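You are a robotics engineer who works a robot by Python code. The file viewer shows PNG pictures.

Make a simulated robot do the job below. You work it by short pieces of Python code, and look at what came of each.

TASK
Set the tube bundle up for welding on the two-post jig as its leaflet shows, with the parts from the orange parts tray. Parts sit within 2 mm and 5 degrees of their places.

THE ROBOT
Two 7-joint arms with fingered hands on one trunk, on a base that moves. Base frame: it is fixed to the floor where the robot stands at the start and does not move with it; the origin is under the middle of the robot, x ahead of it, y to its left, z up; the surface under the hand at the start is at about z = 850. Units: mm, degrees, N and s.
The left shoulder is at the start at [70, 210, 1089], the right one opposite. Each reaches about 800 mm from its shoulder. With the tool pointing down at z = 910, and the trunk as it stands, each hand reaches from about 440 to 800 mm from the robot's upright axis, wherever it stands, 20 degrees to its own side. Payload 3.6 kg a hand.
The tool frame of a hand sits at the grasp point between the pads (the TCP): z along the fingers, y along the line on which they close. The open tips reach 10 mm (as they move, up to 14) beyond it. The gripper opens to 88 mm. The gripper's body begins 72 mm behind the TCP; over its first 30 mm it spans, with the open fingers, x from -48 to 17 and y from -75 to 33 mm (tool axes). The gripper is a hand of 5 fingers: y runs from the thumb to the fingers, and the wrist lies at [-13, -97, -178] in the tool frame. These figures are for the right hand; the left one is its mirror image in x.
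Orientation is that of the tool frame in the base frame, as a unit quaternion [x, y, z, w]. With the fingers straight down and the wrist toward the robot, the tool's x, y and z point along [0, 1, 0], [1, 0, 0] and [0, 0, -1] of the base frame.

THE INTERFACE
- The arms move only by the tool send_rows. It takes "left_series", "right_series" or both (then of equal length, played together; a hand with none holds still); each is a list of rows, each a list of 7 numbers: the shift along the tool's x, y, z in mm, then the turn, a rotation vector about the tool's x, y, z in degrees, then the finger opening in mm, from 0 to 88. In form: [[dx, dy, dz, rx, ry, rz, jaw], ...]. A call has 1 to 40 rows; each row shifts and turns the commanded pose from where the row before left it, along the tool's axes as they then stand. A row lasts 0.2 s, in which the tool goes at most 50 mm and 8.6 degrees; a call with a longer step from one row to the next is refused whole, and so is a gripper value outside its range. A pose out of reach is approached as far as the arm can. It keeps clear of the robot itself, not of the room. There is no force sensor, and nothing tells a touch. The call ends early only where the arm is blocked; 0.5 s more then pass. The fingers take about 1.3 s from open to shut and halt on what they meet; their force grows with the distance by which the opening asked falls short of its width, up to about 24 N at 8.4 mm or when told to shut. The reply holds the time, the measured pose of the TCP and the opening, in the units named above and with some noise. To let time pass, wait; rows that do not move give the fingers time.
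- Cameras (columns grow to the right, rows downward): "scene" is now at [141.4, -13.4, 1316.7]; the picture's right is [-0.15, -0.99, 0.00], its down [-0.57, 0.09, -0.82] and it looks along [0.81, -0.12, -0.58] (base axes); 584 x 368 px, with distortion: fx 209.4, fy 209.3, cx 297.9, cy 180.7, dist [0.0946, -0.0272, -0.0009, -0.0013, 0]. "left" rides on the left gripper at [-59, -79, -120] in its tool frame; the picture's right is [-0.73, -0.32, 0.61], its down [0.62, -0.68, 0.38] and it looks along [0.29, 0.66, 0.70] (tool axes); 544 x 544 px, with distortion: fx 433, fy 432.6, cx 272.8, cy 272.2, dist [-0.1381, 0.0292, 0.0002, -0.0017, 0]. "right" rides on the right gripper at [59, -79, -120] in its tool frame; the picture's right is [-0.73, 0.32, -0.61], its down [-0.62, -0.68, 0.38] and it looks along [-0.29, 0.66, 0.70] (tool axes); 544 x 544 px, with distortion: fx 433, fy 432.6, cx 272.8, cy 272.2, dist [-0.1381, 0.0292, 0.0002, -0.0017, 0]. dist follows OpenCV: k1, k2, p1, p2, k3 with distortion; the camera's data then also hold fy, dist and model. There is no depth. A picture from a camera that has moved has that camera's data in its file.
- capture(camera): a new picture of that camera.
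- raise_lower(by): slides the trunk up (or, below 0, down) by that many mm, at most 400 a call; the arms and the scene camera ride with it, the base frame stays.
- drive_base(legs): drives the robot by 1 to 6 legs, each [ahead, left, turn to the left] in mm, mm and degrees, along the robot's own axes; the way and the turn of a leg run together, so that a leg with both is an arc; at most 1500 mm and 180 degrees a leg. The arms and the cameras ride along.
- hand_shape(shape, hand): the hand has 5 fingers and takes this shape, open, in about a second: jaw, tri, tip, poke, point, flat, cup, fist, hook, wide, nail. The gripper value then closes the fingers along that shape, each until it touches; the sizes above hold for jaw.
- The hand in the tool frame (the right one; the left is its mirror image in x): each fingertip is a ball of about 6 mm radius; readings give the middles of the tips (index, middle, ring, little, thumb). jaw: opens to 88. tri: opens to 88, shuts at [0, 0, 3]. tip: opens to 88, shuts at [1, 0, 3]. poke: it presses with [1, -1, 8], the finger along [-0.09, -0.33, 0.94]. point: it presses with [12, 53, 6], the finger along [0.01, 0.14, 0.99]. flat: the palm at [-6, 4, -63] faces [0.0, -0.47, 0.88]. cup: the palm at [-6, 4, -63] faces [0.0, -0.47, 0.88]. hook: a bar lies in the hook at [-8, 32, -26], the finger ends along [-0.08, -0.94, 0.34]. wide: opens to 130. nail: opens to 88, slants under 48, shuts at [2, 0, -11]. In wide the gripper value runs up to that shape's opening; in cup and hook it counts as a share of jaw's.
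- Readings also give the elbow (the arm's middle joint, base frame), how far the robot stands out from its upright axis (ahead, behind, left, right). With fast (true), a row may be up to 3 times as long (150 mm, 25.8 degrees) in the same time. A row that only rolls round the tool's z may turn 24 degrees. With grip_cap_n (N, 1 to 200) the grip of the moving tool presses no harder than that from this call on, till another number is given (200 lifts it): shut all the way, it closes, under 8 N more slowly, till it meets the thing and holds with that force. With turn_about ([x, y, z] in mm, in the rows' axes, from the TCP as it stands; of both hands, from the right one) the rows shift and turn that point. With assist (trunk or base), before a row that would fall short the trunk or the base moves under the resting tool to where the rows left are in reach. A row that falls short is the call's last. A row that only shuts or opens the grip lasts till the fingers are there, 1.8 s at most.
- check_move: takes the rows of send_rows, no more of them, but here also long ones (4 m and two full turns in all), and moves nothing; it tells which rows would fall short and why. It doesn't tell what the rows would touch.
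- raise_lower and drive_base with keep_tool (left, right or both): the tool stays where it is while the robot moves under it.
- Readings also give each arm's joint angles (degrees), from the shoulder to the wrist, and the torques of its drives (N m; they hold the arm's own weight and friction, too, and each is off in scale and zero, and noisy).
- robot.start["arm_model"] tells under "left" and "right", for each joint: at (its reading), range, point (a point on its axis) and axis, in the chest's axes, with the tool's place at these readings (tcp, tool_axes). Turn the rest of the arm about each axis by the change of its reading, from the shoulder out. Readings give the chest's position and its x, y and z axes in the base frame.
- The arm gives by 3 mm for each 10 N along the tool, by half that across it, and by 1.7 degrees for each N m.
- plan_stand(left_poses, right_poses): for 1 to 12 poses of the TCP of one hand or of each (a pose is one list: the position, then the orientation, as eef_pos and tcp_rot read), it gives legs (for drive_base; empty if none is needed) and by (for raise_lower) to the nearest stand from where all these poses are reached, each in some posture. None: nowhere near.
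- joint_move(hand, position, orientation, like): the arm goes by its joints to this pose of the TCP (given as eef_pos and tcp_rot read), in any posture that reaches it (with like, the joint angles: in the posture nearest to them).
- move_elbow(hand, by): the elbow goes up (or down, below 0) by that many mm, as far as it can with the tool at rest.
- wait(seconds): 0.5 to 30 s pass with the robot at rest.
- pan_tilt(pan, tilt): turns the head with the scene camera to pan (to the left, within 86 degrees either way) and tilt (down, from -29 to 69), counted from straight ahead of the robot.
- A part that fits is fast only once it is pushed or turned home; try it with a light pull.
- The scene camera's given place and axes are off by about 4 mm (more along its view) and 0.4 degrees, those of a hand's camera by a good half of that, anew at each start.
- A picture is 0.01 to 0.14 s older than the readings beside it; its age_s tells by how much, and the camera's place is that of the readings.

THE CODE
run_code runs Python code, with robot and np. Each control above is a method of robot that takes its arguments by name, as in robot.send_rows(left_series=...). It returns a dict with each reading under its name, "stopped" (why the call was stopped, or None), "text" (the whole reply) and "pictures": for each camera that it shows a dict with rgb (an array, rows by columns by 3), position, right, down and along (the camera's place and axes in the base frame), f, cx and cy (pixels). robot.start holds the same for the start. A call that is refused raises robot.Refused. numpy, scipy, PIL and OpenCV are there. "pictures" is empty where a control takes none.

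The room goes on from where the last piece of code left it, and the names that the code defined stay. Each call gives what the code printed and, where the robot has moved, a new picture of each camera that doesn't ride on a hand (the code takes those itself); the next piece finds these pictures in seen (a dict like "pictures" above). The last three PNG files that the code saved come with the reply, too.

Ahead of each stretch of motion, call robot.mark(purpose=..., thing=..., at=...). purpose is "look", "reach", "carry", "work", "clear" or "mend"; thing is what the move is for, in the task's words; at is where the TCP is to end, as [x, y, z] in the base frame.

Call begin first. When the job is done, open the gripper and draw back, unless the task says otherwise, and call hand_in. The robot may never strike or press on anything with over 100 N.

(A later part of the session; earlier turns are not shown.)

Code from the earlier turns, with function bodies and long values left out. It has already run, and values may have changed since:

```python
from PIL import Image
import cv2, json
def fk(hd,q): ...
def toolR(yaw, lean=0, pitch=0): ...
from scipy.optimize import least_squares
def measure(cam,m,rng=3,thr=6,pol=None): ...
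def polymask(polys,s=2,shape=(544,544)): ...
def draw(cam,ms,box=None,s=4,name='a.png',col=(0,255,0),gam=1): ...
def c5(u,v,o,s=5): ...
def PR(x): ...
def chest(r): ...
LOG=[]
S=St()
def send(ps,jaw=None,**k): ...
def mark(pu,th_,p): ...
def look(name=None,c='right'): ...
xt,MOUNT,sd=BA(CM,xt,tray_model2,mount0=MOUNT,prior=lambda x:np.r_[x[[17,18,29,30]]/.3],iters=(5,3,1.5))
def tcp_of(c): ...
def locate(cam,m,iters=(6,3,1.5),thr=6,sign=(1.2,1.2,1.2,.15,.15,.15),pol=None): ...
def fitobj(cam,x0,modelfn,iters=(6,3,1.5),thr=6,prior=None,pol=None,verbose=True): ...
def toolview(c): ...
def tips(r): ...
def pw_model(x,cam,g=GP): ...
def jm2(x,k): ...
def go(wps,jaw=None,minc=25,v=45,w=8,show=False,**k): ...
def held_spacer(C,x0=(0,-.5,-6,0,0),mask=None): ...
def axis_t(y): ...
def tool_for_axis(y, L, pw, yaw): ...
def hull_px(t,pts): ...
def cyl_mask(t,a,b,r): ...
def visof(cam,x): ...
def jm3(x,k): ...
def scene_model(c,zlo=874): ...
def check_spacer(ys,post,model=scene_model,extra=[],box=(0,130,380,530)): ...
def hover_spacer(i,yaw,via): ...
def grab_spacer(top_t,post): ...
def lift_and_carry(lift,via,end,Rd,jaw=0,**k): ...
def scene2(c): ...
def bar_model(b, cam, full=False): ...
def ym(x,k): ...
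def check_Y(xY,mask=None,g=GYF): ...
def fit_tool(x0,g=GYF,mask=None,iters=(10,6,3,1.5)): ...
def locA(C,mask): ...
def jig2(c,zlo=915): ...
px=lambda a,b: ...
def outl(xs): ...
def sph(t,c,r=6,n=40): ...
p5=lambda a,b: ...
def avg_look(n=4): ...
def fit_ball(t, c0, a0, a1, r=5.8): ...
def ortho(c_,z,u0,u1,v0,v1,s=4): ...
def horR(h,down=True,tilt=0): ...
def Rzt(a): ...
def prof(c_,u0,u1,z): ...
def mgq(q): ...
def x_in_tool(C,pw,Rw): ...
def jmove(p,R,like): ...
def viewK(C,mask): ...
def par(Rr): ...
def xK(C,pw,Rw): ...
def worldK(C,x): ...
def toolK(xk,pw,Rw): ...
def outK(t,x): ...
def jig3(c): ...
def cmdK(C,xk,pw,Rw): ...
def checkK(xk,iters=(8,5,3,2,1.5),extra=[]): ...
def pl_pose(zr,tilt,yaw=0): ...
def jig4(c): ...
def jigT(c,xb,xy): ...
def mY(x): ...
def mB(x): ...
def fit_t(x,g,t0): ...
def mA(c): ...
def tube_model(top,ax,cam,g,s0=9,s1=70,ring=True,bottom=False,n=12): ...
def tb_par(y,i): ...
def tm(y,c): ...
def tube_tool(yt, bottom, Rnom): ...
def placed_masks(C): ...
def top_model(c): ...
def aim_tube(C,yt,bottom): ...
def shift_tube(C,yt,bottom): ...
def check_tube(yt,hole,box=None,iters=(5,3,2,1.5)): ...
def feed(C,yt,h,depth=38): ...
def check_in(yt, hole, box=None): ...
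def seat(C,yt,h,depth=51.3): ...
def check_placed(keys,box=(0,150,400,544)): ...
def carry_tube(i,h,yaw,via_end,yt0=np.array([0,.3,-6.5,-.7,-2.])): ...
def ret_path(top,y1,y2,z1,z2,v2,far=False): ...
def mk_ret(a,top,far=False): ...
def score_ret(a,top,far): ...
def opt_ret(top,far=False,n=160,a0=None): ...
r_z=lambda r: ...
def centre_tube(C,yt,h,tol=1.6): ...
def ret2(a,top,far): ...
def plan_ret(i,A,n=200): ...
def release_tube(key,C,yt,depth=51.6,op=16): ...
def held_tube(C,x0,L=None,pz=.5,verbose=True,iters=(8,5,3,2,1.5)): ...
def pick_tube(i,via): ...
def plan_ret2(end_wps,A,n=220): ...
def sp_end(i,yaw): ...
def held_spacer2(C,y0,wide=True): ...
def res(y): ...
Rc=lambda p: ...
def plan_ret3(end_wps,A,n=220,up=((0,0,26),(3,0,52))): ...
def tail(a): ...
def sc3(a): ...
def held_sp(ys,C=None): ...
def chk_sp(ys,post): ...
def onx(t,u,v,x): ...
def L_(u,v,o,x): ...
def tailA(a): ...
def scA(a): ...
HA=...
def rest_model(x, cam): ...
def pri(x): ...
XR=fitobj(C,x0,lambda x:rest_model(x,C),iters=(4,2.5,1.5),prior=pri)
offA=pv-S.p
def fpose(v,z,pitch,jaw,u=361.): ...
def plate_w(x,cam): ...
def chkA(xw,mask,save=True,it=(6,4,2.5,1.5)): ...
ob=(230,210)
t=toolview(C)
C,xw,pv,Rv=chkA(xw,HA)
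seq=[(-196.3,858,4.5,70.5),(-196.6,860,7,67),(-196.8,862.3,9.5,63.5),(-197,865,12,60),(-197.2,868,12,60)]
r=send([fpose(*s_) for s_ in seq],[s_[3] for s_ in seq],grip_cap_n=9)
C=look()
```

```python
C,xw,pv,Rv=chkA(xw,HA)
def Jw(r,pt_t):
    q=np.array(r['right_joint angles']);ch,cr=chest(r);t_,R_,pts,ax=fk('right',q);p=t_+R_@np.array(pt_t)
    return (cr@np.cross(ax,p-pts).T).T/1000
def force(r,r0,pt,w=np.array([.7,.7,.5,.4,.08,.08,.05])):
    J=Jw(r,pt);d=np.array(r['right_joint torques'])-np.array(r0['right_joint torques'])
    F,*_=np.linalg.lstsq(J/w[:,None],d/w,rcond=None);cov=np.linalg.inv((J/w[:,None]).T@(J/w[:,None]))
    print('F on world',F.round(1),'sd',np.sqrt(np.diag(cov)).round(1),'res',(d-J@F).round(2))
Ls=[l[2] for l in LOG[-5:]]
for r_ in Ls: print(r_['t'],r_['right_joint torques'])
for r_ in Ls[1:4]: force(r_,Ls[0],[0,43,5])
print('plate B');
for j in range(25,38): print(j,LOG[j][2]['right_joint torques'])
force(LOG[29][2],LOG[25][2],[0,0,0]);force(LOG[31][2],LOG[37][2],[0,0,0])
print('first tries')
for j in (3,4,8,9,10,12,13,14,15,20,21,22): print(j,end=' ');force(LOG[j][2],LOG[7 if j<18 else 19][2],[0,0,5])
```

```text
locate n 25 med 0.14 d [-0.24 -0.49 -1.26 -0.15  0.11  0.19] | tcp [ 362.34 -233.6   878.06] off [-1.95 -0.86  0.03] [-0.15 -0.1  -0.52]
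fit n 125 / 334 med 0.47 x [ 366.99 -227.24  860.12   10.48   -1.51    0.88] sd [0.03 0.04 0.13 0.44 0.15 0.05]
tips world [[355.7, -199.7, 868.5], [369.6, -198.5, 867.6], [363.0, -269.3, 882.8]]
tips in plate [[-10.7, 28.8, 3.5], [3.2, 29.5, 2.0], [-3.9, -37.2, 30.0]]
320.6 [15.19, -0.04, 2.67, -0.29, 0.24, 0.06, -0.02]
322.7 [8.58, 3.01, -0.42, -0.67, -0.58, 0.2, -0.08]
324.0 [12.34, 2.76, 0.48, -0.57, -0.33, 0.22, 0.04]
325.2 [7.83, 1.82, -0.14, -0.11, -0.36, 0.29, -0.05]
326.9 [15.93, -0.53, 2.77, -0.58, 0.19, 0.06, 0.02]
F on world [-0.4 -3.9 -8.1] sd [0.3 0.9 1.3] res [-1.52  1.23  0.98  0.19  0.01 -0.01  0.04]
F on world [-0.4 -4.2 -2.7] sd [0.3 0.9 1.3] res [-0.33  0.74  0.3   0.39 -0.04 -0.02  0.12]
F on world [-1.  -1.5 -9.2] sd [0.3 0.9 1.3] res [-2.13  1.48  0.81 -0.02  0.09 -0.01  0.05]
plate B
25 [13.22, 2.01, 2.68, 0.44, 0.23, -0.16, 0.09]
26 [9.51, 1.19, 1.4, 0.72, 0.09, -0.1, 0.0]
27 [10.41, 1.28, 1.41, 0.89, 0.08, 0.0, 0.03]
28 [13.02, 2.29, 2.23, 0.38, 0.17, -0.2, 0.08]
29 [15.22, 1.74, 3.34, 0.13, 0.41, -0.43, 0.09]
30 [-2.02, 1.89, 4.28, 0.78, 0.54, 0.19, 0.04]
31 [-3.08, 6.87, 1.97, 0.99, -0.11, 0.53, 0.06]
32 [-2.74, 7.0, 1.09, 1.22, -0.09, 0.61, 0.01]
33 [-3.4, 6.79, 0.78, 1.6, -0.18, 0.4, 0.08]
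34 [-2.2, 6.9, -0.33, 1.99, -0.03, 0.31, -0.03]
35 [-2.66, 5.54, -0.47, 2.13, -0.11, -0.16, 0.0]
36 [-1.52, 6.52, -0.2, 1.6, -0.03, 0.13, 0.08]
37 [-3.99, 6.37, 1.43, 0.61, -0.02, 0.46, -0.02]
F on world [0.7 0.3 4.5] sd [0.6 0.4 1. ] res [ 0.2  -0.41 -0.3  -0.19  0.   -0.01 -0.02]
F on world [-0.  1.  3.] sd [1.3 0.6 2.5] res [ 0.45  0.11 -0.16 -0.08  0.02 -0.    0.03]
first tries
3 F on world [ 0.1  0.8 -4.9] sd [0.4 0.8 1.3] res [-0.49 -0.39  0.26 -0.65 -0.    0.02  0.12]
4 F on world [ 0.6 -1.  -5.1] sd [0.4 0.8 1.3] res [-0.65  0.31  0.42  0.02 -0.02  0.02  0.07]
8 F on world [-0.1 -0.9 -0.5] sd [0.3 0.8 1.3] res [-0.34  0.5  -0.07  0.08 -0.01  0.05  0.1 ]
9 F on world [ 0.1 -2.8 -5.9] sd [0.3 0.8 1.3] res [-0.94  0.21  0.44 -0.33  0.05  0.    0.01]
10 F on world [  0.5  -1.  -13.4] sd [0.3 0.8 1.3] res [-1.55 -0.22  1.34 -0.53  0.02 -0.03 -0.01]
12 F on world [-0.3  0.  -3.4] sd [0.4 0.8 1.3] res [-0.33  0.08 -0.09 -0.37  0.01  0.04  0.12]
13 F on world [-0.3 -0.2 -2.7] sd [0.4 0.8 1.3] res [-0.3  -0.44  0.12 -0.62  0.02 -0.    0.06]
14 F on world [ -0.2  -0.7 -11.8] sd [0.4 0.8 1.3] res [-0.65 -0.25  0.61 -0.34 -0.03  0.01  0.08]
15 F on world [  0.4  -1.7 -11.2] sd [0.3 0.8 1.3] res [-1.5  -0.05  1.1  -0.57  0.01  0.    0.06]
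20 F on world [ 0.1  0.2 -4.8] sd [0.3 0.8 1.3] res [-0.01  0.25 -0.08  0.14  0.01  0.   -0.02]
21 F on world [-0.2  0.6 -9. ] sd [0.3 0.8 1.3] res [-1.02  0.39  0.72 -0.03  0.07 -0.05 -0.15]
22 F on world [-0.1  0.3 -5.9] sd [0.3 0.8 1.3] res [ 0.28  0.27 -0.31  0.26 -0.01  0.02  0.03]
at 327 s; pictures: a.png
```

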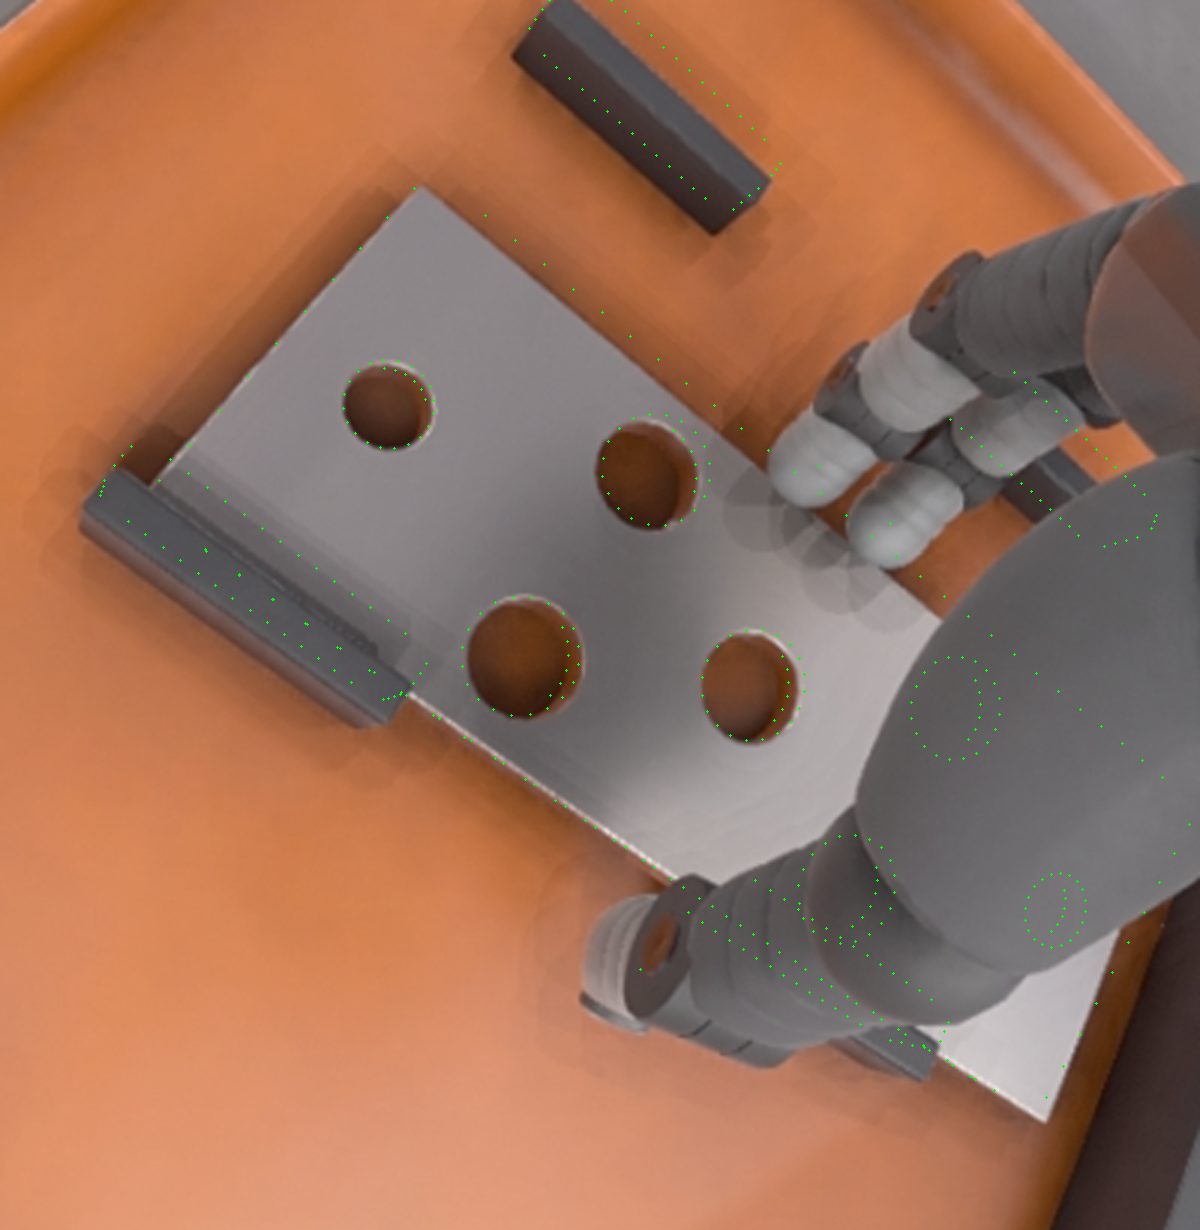

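```python
import io,contextlib
def score(C,m,tol=.6):
    a,n_,ok=measure(C,m,1.3,4,None);e=np.abs(((C.proj(m[0])-a)*n_).sum(1));return int((ok&(e<tol)).sum())
def locate2(C,model,off0,tries=((0,0,0),(0,3,0),(0,-3,0),(0,2,3),(2,0,0),(-2,0,0)),**k):
    C.adj(MOUNT[6:]);p_,R_=tcp_of(C);base=C.pos0+(C.tp+off0-p_);best=None
    for d in tries:
        C.pos0=base+d
        with contextlib.redirect_stdout(io.StringIO()): locate(C,model,**k)
        s_=score(C,model(C))
        if best is None or s_>best[0]:best=(s_,d)
    C.pos0=base+best[1];return locate(C,model,**k)
def chkA(xw,mask,save=True,it=(6,4,2.5,1.5),rolls=(0,)):
    C=avg_look(2);hm=polymask([mask]);C.mask=hm
    R=PR(xw);P=np.array([xw[:3]+R@[a*77,b*29,c] for a in(-1,1) for b in(-1,1) for c in(0,-6)])
    hull=cv2.convexHull(np.round(C.proj(P)*2).astype('i4'))[:,0]
    if xw[2]>866: C.mask=polymask([mask,[tuple(h) for h in hull]])
    pv,Rv=locate2(C,lambda c:rest_model(XR,c),offA,thr=4,iters=(8,4,2,1.5),sign=(2.5,2.5,2.5,.2,.2,.2))
    C.mask=hm;best=None
    for x0 in [xw]+[tilted(p_) for p_ in rolls]:
        C.vis=visof(C,x0)
        x=fitobj(C,x0,lambda y:pw_model(y,C),iters=it,verbose=False);s_=score(C,pw_model(x,C))
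        if best is None or s_>best[0]:best=(s_,x)
    x=best[1];print('plate',best)
    tp=np.array(tips(S.r))@Rv.T+pv;print('tips world',tp.round(1).tolist());print('tips in plate',((tp-x[:3])@PR(x)).round(1).tolist())
    if save:_=draw(C,[rest_model(XR,C),pw_model(x,C),tp],(0,110,400,520),3,'a.png',gam=.7)
    return C,x,pv,Rv
def tilted(psi):
    a=np.radians(psi);return np.array([366.6,-250.55+27.05*np.cos(a),853.5+27.05*np.sin(a)+6*np.cos(a),psi,0,1.2])
C,xw,pv,Rv=chkA(tilted(0),HA)
```

```text
locate n 82 med 0.11 d [ 0.33 -0.96  1.35  0.18  0.07  0.21] | tcp [ 361.94 -229.24  877.98] off [-2.34  3.5  -0.05] [ 0.07  0.09 -0.36]
plate (155, array([ 366.54, -223.32,  859.52,   -0.26,    0.19,    1.17]))
tips world [[355.2, -195.4, 868.6], [369.1, -194.1, 867.6], [362.7, -265.0, 882.6]]
tips in plate [[-10.8, 28.1, 9.1], [3.1, 29.1, 8.2], [-4.7, -41.7, 22.9]]
at 327 s; pictures: a.png
```

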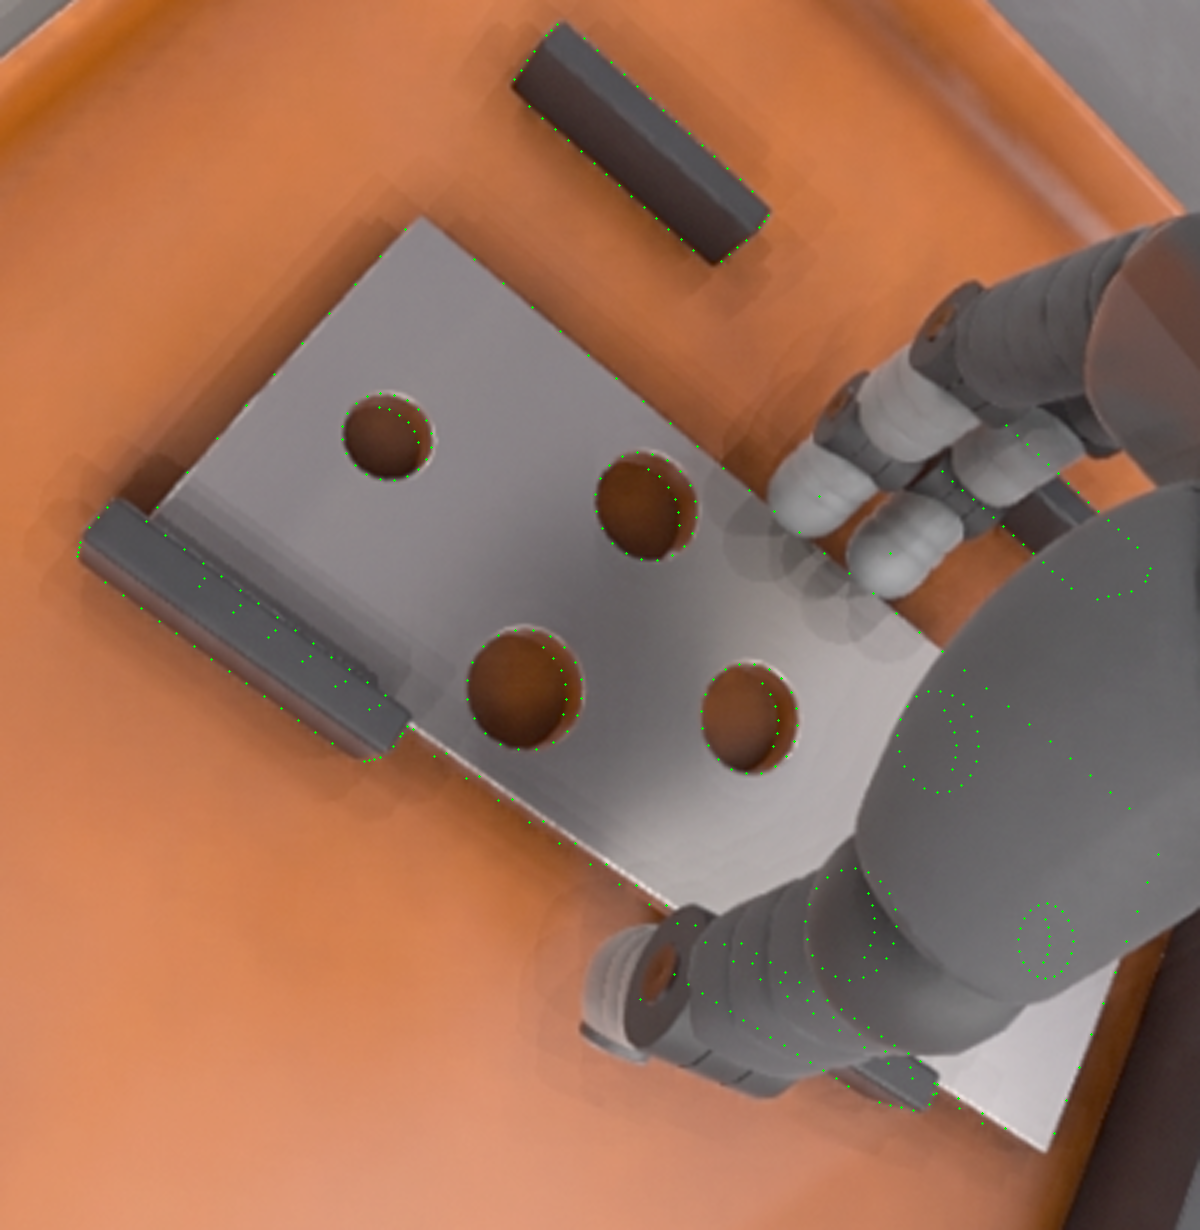

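```python
offA=np.array([-2.4,3.2,.2]);r0=S.r
mark('mend','steel plate (top tube sheet): lift its edge',(361,-236,864))
seq=[(-191.5,866,8,72),(-189.5,862.5,4,72),(-190.5,859.6,4,72),(-193,858.6,4,72),(-195.5,858.4,4,72),(-198,858.4,4,72)]
r=send([fpose(*s_) for s_ in seq],[s_[3] for s_ in seq],grip_cap_n=12);print(tips(r))
force(r,Ls[0],[0,42,5]);force(r,r0,[0,42,5])
C,xw,pv,Rv=chkA(xw,HA)
_=draw(C,[],(230,210,360,320),8,'b.png',gam=.7)
```

```text
t 328.7 stop None tcp [ 365.09 -241.44  865.7 ] d [0.35 0.91 1.31] dR [ 0.7 -0.3 -0.1] open 73.6
 q [74.5, 44.7, -123.8, 67.6, -31.9, 24.3, 100.7] elb [ 238.55 -484.34 1254.6 ] cl [ 77. 142.] chest [-226.36 -287.79 1334.7 ] tq [11.66, 2.44, 0.67, -0.36, -0.32, 0.4, -0.03]
["right joints allow a turn about the tool's z of: [20.0, -50.0]"]
[[6.7, 43.7, 3.2], [-7.1, 44.9, 3.3], [-0.2, -42.8, 3.1]]
F on world [-0.6 -3.6 -3.7] sd [0.3 0.9 1.3] res [-0.59  0.84  0.62  0.4  -0.04 -0.02  0.05]
F on world [-0.7 -3.3 -4.4] sd [0.3 0.9 1.3] res [-1.07  1.53  0.61  0.58  0.01 -0.04  0.02]
locate n 91 med 0.1 d [ 2.01 -2.06  0.15  0.07  0.04  0.3 ] | tcp [ 362.35 -236.74  866.39] off [-2.38  5.61  2.  ] [ 0.81 -0.05 -0.36]
plate (156, array([ 366.58, -223.55,  859.53,   -0.14,    0.13,    1.18]))
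tips world [[354.9, -193.4, 860.8], [368.7, -192.0, 860.6], [363.3, -279.6, 865.7]]
tips in plate [[-11.0, 30.4, 1.3], [2.8, 31.5, 1.2], [-4.5, -56.0, 6.0]]
at 329 s; pictures: scene, a.png, b.png
```

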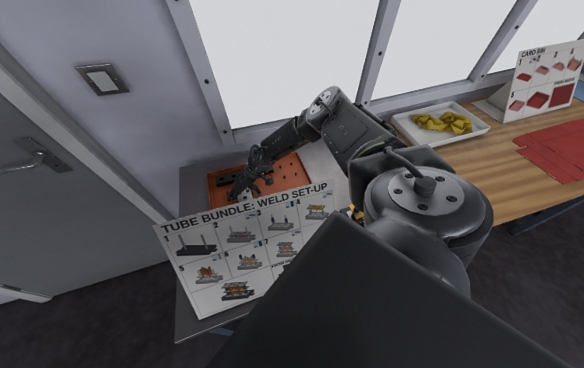

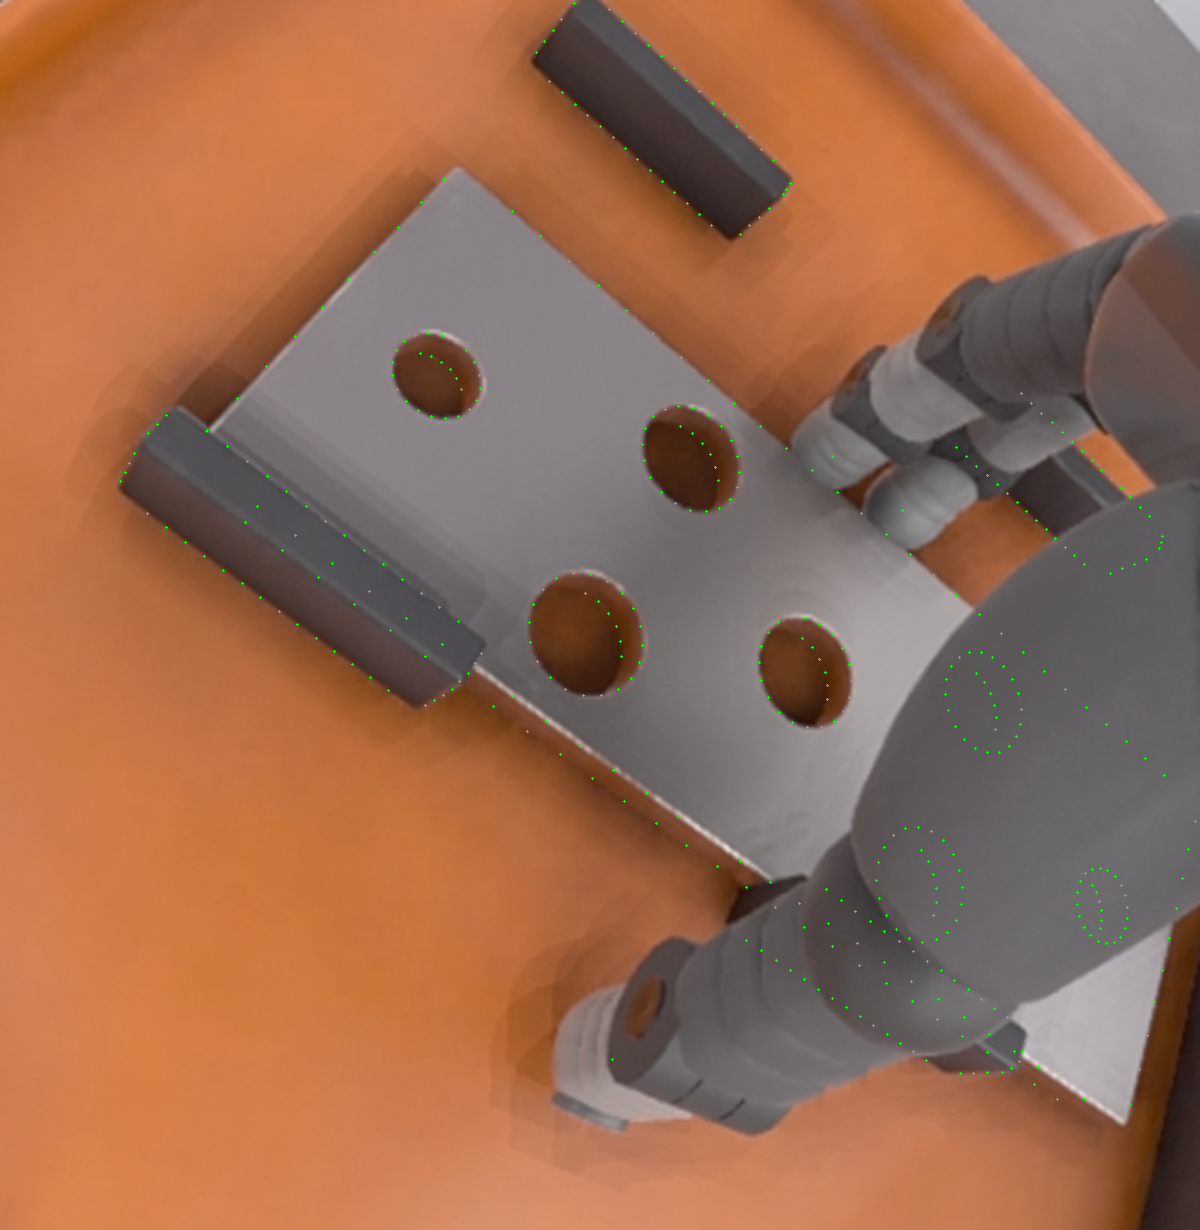

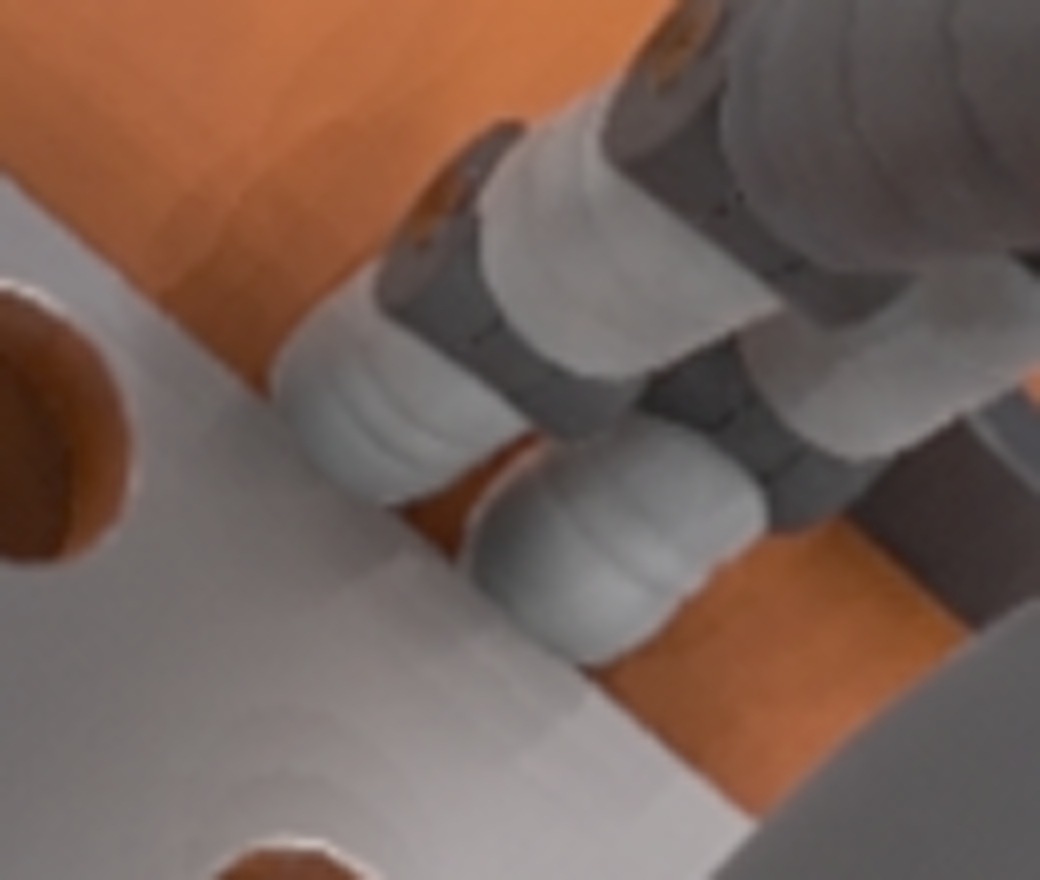

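```python
p_,R_=S.p.copy(),S.R.copy()
r=send([(p_+[0,0,-.3],R_),(p_+[0,0,-.6],R_),(p_+[0,0,-.6],R_),(p_+[0,0,-.6],R_)],[68.5,65,61.5,58],grip_cap_n=12);print(tips(r))
force(r,Ls[0],[0,42,5]);force(r,r0,[0,42,5])
C,xw,pv,Rv=chkA(xw,HA,rolls=(0,3))
_=draw(C,[],(230,210,360,320),8,'b.png',gam=.7)
```

```text
t 331.4 stop None tcp [ 364.79 -238.69  865.8 ] d [0.06 3.66 2.01] dR [ 0.6 -0.2 -0.1] open 57.0
 q [74.4, 44.5, -123.7, 67.4, -31.9, 24.4, 100.7] elb [ 236.41 -483.31 1256.  ] cl [ 75. 142.] chest [-227.63 -287.12 1334.2 ] tq [11.01, 3.58, 0.51, -1.33, -0.47, 0.18, -0.04]
["right joints allow a turn about the tool's z of: [20.0, -50.0]"]
[[7.6, 35.5, 2.5], [-7.4, 35.4, 3.4], [-0.6, -36.1, 2.0]]
F on world [ 0.7 -4.7 -4.4] sd [0.3 0.9 1.3] res [-1.14  1.02  0.91  0.26 -0.03 -0.01  0.06]
F on world [ 0.6 -4.4 -5.1] sd [0.3 0.9 1.3] res [-1.62  1.7   0.9   0.43  0.03 -0.03  0.02]
locate n 35 med 0.09 d [ 0.48 -1.64  0.38 -0.12 -0.01  0.31] | tcp [ 361.77 -240.9   864.4 ] off [-2.96  1.44  0.61] [ 0.65 -0.   -0.39]
plate (32, array([ 366.7 , -221.27,  858.71,   -1.06,    1.18,    1.47]))
tips world [[353.6, -205.7, 859.8], [368.6, -205.7, 858.9], [362.9, -277.0, 864.5]]
tips in plate [[-12.7, 15.8, 1.1], [2.3, 15.6, 0.6], [-5.3, -55.8, 4.7]]
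at 331 s; pictures: scene, a.png, b.png
```

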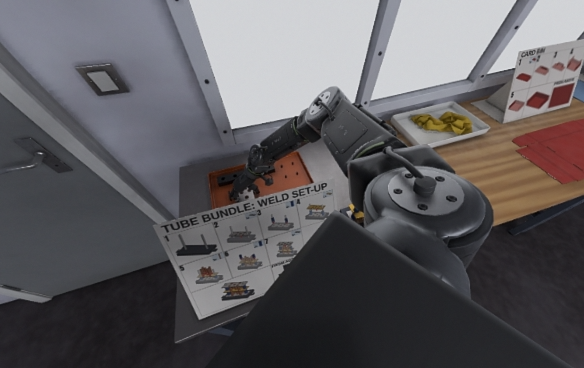

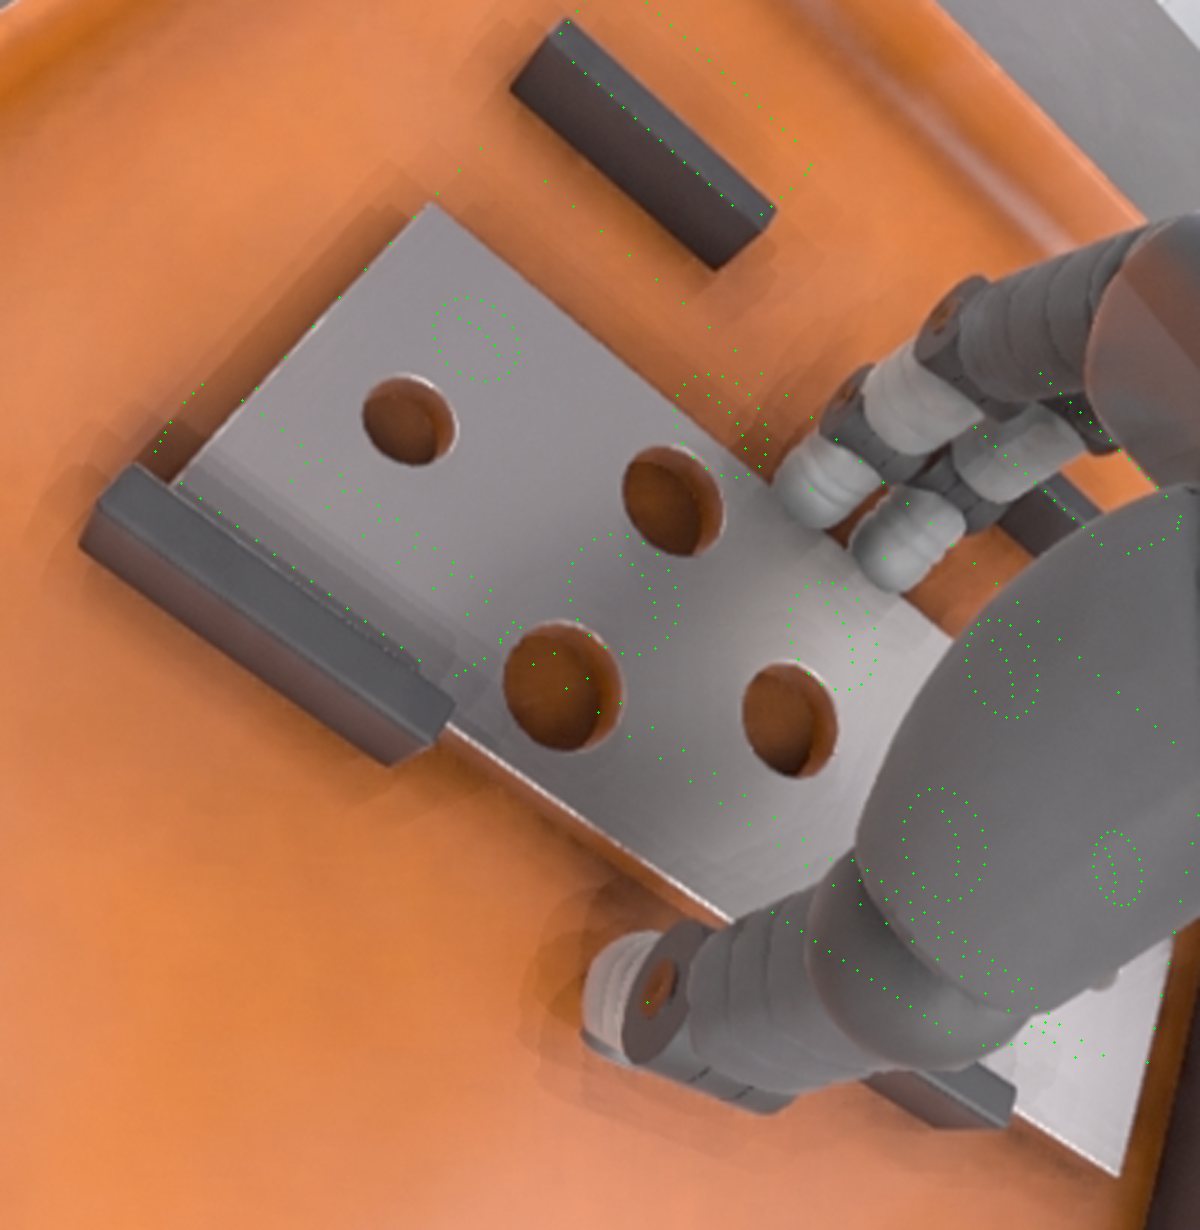

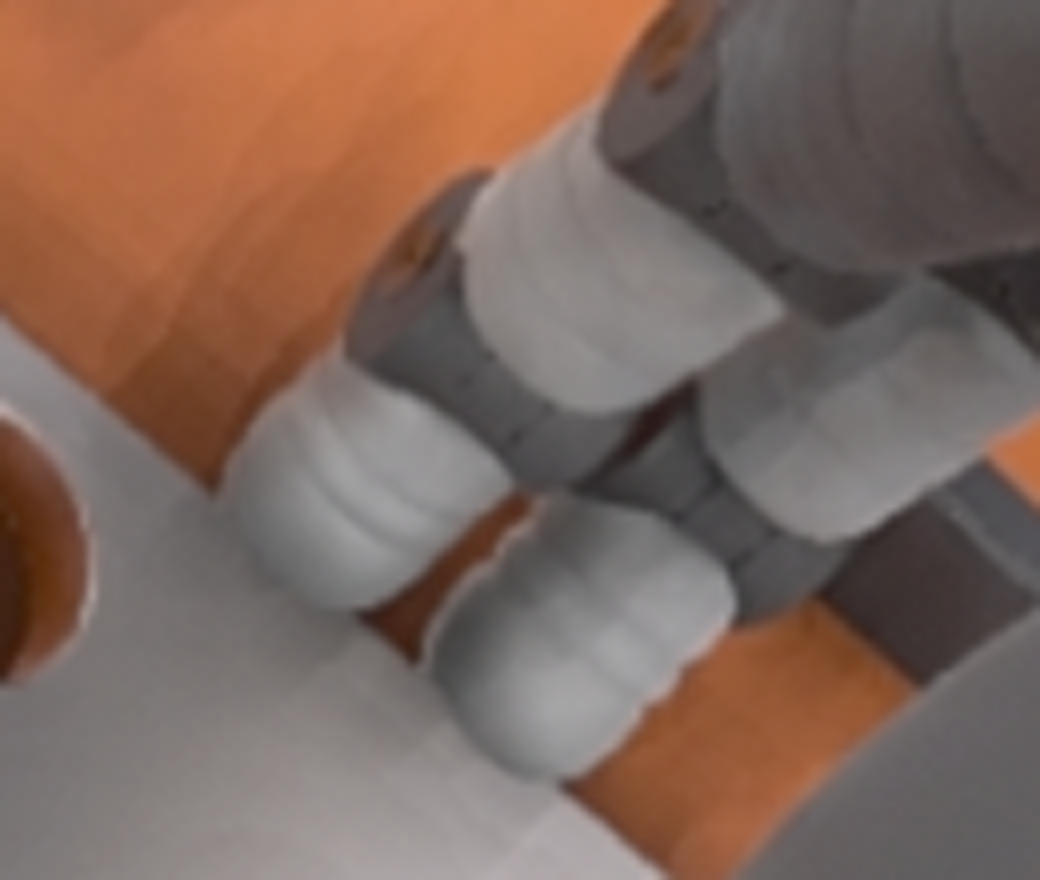

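```python
offA=np.array([-2.4,12.,1.5])
C,xw,pv,Rv=chkA(tilted(0),HA,rolls=(0,3))
t=toolview(C);ob=(230,210)
for nm,uv,tip,tv in (('free74',None,None,None),('aim41.5',(440,215),(6.7,43.7,3.2),(372,400)),('aim34.5',(410,250),(7.6,35.5,2.5),(325,510)),('state2',(420,222),(7.4,41.2,2.3),(352,445))):
    if uv is None: continue
    d=onx(t,*c5(*uv,ob,8),13.5);v_=onx(t,*c5(*tv,ob,8),7);print(nm,'DIP',d,'vis tip',v_,'alpha',np.degrees(np.arctan2(d[1]-v_[1],v_[2]-d[2])).round(1))
sc_=robot.capture(camera='scene')['pictures']['scene']['rgb']
Image.fromarray(cv2.resize(sc_[130:230,170:340],None,fx=6,fy=6,interpolation=cv2.INTER_CUBIC)).save('b.png')
```

```text
locate n 93 med 0.09 d [ 0.3  -1.77 -0.07 -0.1   0.04  0.4 ] | tcp [ 361.47 -229.27  866.02] off [-3.27 13.07  2.24] [ 0.73  0.03 -0.46]
plate (171, array([ 366.57, -223.45,  859.43,   -0.16,    0.21,    1.23]))
tips world [[353.3, -194.1, 861.5], [368.3, -194.0, 860.6], [362.6, -265.4, 866.1]]
tips in plate [[-12.6, 29.6, 2.1], [2.4, 29.4, 1.3], [-4.9, -41.9, 6.5]]
aim41.5 DIP [13.5  45.   -9.15] vis tip [ 7.   45.31  4.26] alpha -1.3
aim34.5 DIP [13.5  43.28 -7.57] vis tip [ 7.   36.24  3.51] alpha 32.4
state2 DIP [13.5  45.87 -7.1 ] vis tip [ 7.   41.58  4.04] alpha 21.1
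at 331 s; pictures: a.png, b.png
```

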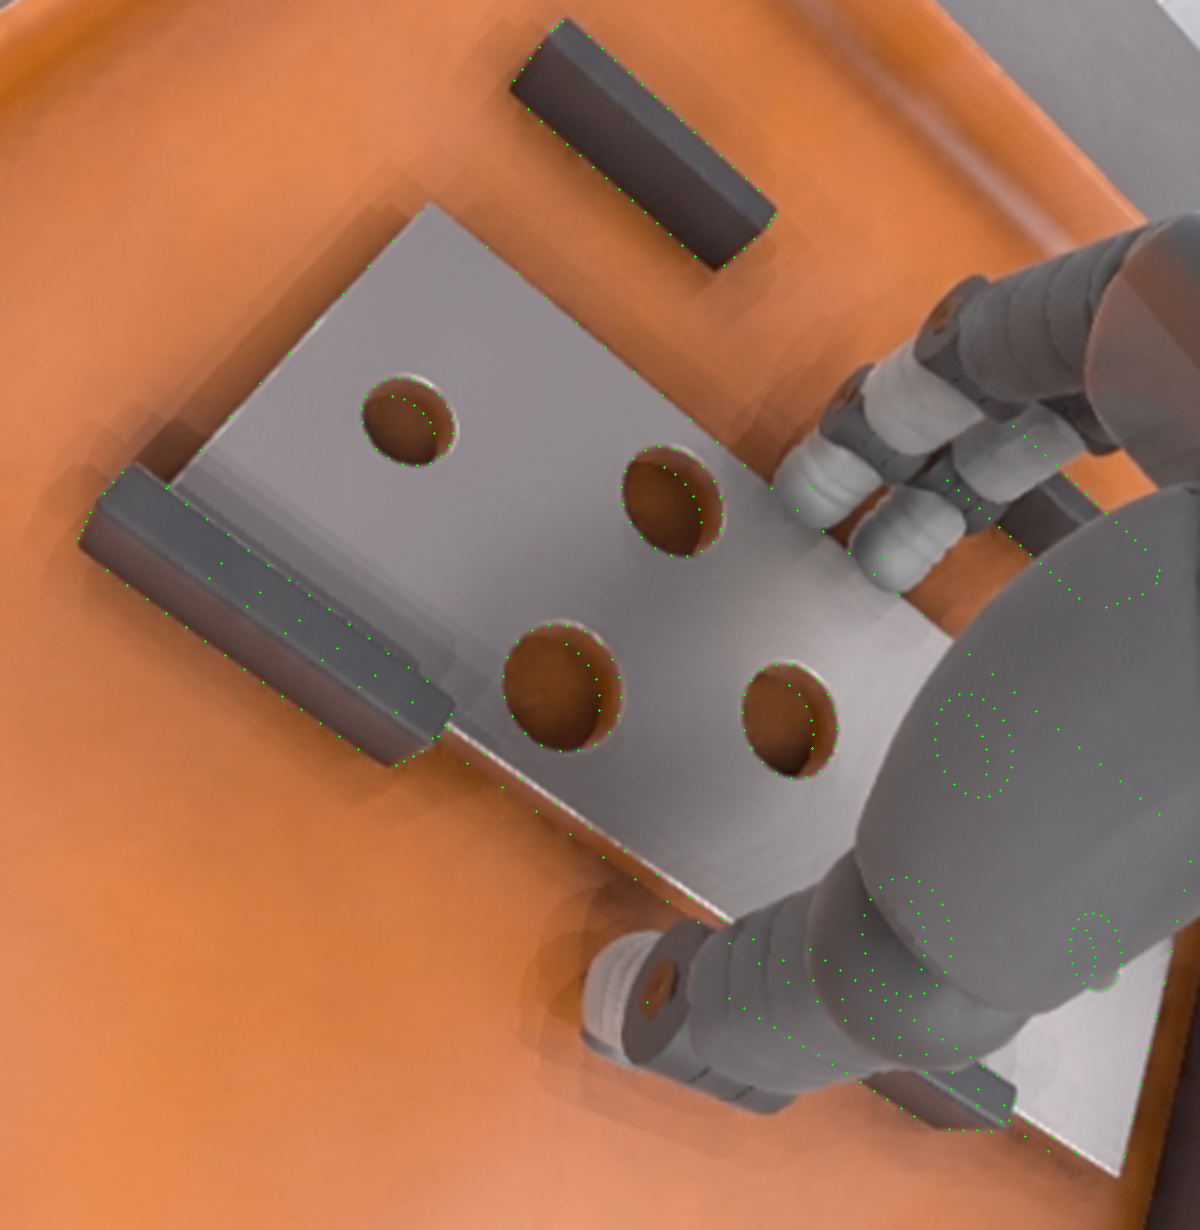

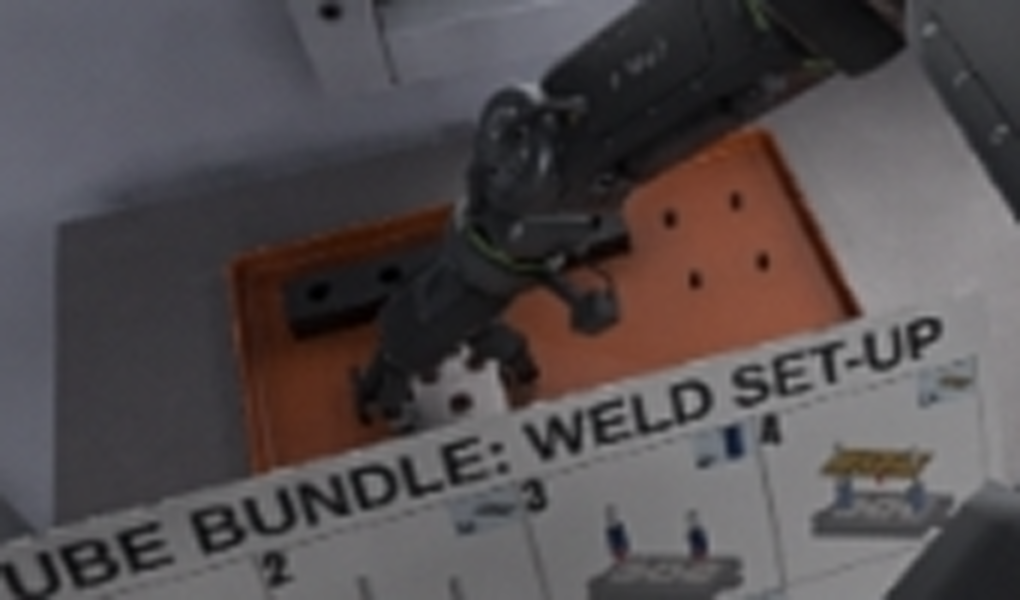

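```python
C=avg_look(8);t=toolview(C)
tp=np.array(tips(S.r));print(tp)
_=draw(t,[tp],(180,405,270,495),12,'a.png',gam=.6)
_=draw(t,[tp],(245,240,335,320),12,'b.png',gam=.6)
```

```text
[[  7.6  35.5   2.5]
 [ -7.4  35.4   3.4]
 [ -0.6 -36.1   2. ]]
at 331 s; pictures: a.png, b.png
```

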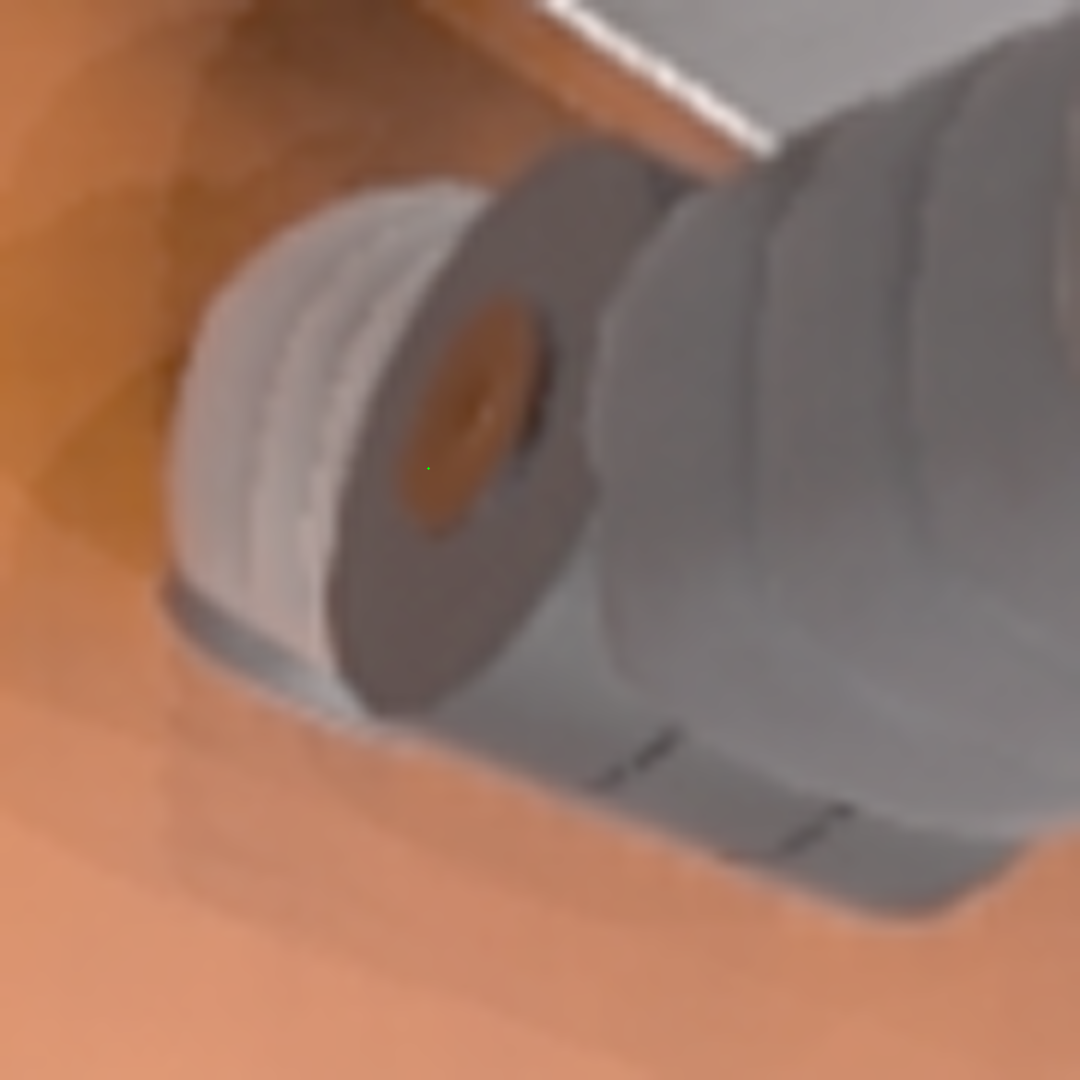

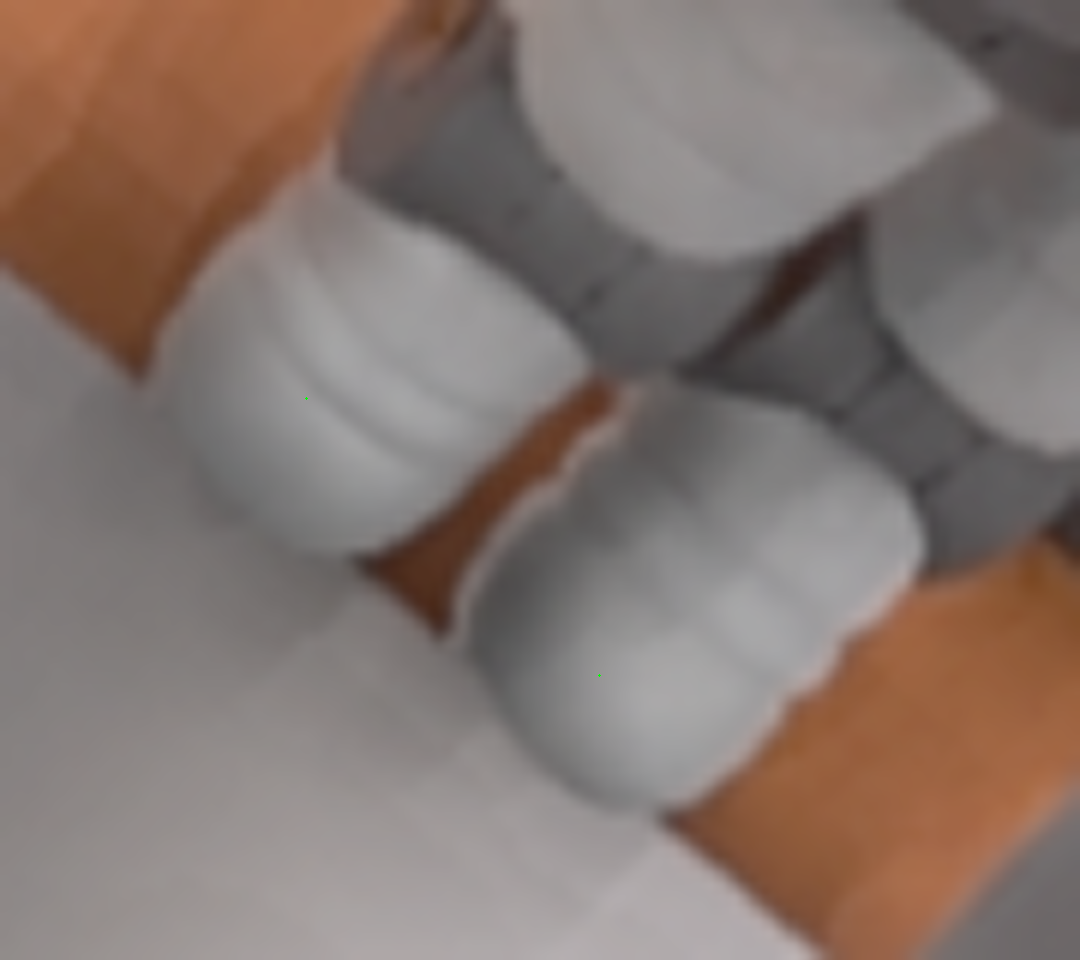

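```python
for x_ in (2,3.5,5): print('58: distal corner',onx(t,*c5(163,595,(180,405),12),x_),' 74: distal',onx(t,*c5(549,1020,(0,140),3),x_),'prox',onx(t,*c5(626,1048,(0,140),3),-x_))
print('58 IP',onx(t,*c5(472,415,(180,405),12),9),'74 centre',onx(t,*c5(587,1037,(0,140),3),0))
def dist(uv,c): d=t.ray(*uv);d=d/np.linalg.norm(d);return np.linalg.norm(np.cross(np.array(c)-t.pos,d))
sil=[c5(*p_,(180,405),12) for p_ in[(167,470),(185,370),(225,290),(300,225),(380,188)]]
fs=least_squares(lambda a:[dist(uv,[0,a[0],2.2])-a[1] for uv in sil],[-36,6]);print('thumb ball',fs.x,fs.fun)
for j in (0,1):
    L_=np.array([l[2]['right_fingertips'][j] for l in LOG[-8:]]);print(L_[:,2].mean())
print(np.array([l[2]['right_fingertips'][4] for l in LOG[-8:]]))
```

```text
58: distal corner [  2.   -40.65   8.27]  74: distal [  2.   -49.31   7.23] prox [ -2.   -50.48  -3.19]
58: distal corner [  3.5  -41.72   4.8 ]  74: distal [  3.5  -50.16   3.8 ] prox [ -3.5  -49.72  -0.24]
58: distal corner [  5.   -42.8    1.34]  74: distal [  5.   -51.     0.36] prox [ -5.   -48.96   2.71]
58 IP [  9.   -42.23 -19.1 ] 74 centre [  0.   -50.25   1.59]
thumb ball [-35.53   6.37] [ 0.1  -0.09 -0.06 -0.08  0.12]
2.9749999999999996
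3.2
[[  0.4 -20.9   2.1]
 [ -0.7 -44.2   2.8]
 [ -0.7 -44.2   2.8]
 [ -0.7 -44.2   2.8]
 [ -0.7 -44.2   2.8]
 [ -0.2 -35.9   2.9]
 [ -0.2 -42.8   3.1]
 [ -0.6 -36.1   2. ]]
at 331 s; pictures: none, as the robot has not moved
```

```python
offA=np.array([-3.1,10.4,.3])
def tpose(v,z,pitch,jaw,u=358.5):
    R=toolR(91.7,0,pitch);return np.array([u,v,z])-R@[-.4,-(jaw/2+6.8),2.6]-offA,R
seq=[(-265,867,2,72),(-262,863,-2,72),(-259,860,-4.5,72),(-258,856,-4.5,72)]
r=send([tpose(*s_) for s_ in seq],[s_[3] for s_ in seq]);print(tips(r))
force(r,Ls[0],[0,-43,5])
C,xw,pv,Rv=chkA(tilted(0),HA)
```

```text
t 332.8 stop None tcp [ 361.11 -224.95  866.1 ] d [1.17 1.02 4.45] dR [-0.4 -0.3 -0. ] open 72.5
 q [66.5, 46.4, -112.2, 65.7, -27.2, 26.2, 90.1] elb [ 227.44 -495.12 1232.5 ] cl [ 57. 144.] chest [-228.43 -288.53 1335.  ] tq [9.56, 1.92, 0.93, 0.38, -0.25, -0.03, -0.11]
["right joints allow a turn about the tool's z of: [190.0, -50.0]"]
[[6.6, 42.4, 3.8], [-7.3, 41.9, 3.7], [-0.6, -44.6, 1.8]]
F on world [-0.  -1.1 -9.4] sd [0.3 0.8 1.4] res [-1.16  1.67  1.15  1.06 -0.05 -0.04 -0.01]
locate n 112 med 0.09 d [ 2.27 -1.15 -1.74 -0.05  0.2   0.42] | tcp [ 357.54 -215.35  865.18] off [-2.41 10.61  3.53] [-0.3  -0.15 -0.44]
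plate (202, array([ 366.58, -223.45,  859.4 ,   -0.1 ,    0.1 ,    1.19]))
tips world [[350.0, -172.9, 864.5], [363.9, -173.1, 864.6], [359.1, -259.7, 860.1]]
tips in plate [[-15.5, 50.8, 5.1], [-1.6, 50.3, 5.3], [-8.2, -36.1, 0.6]]
at 333 s; pictures: scene, a.png
```

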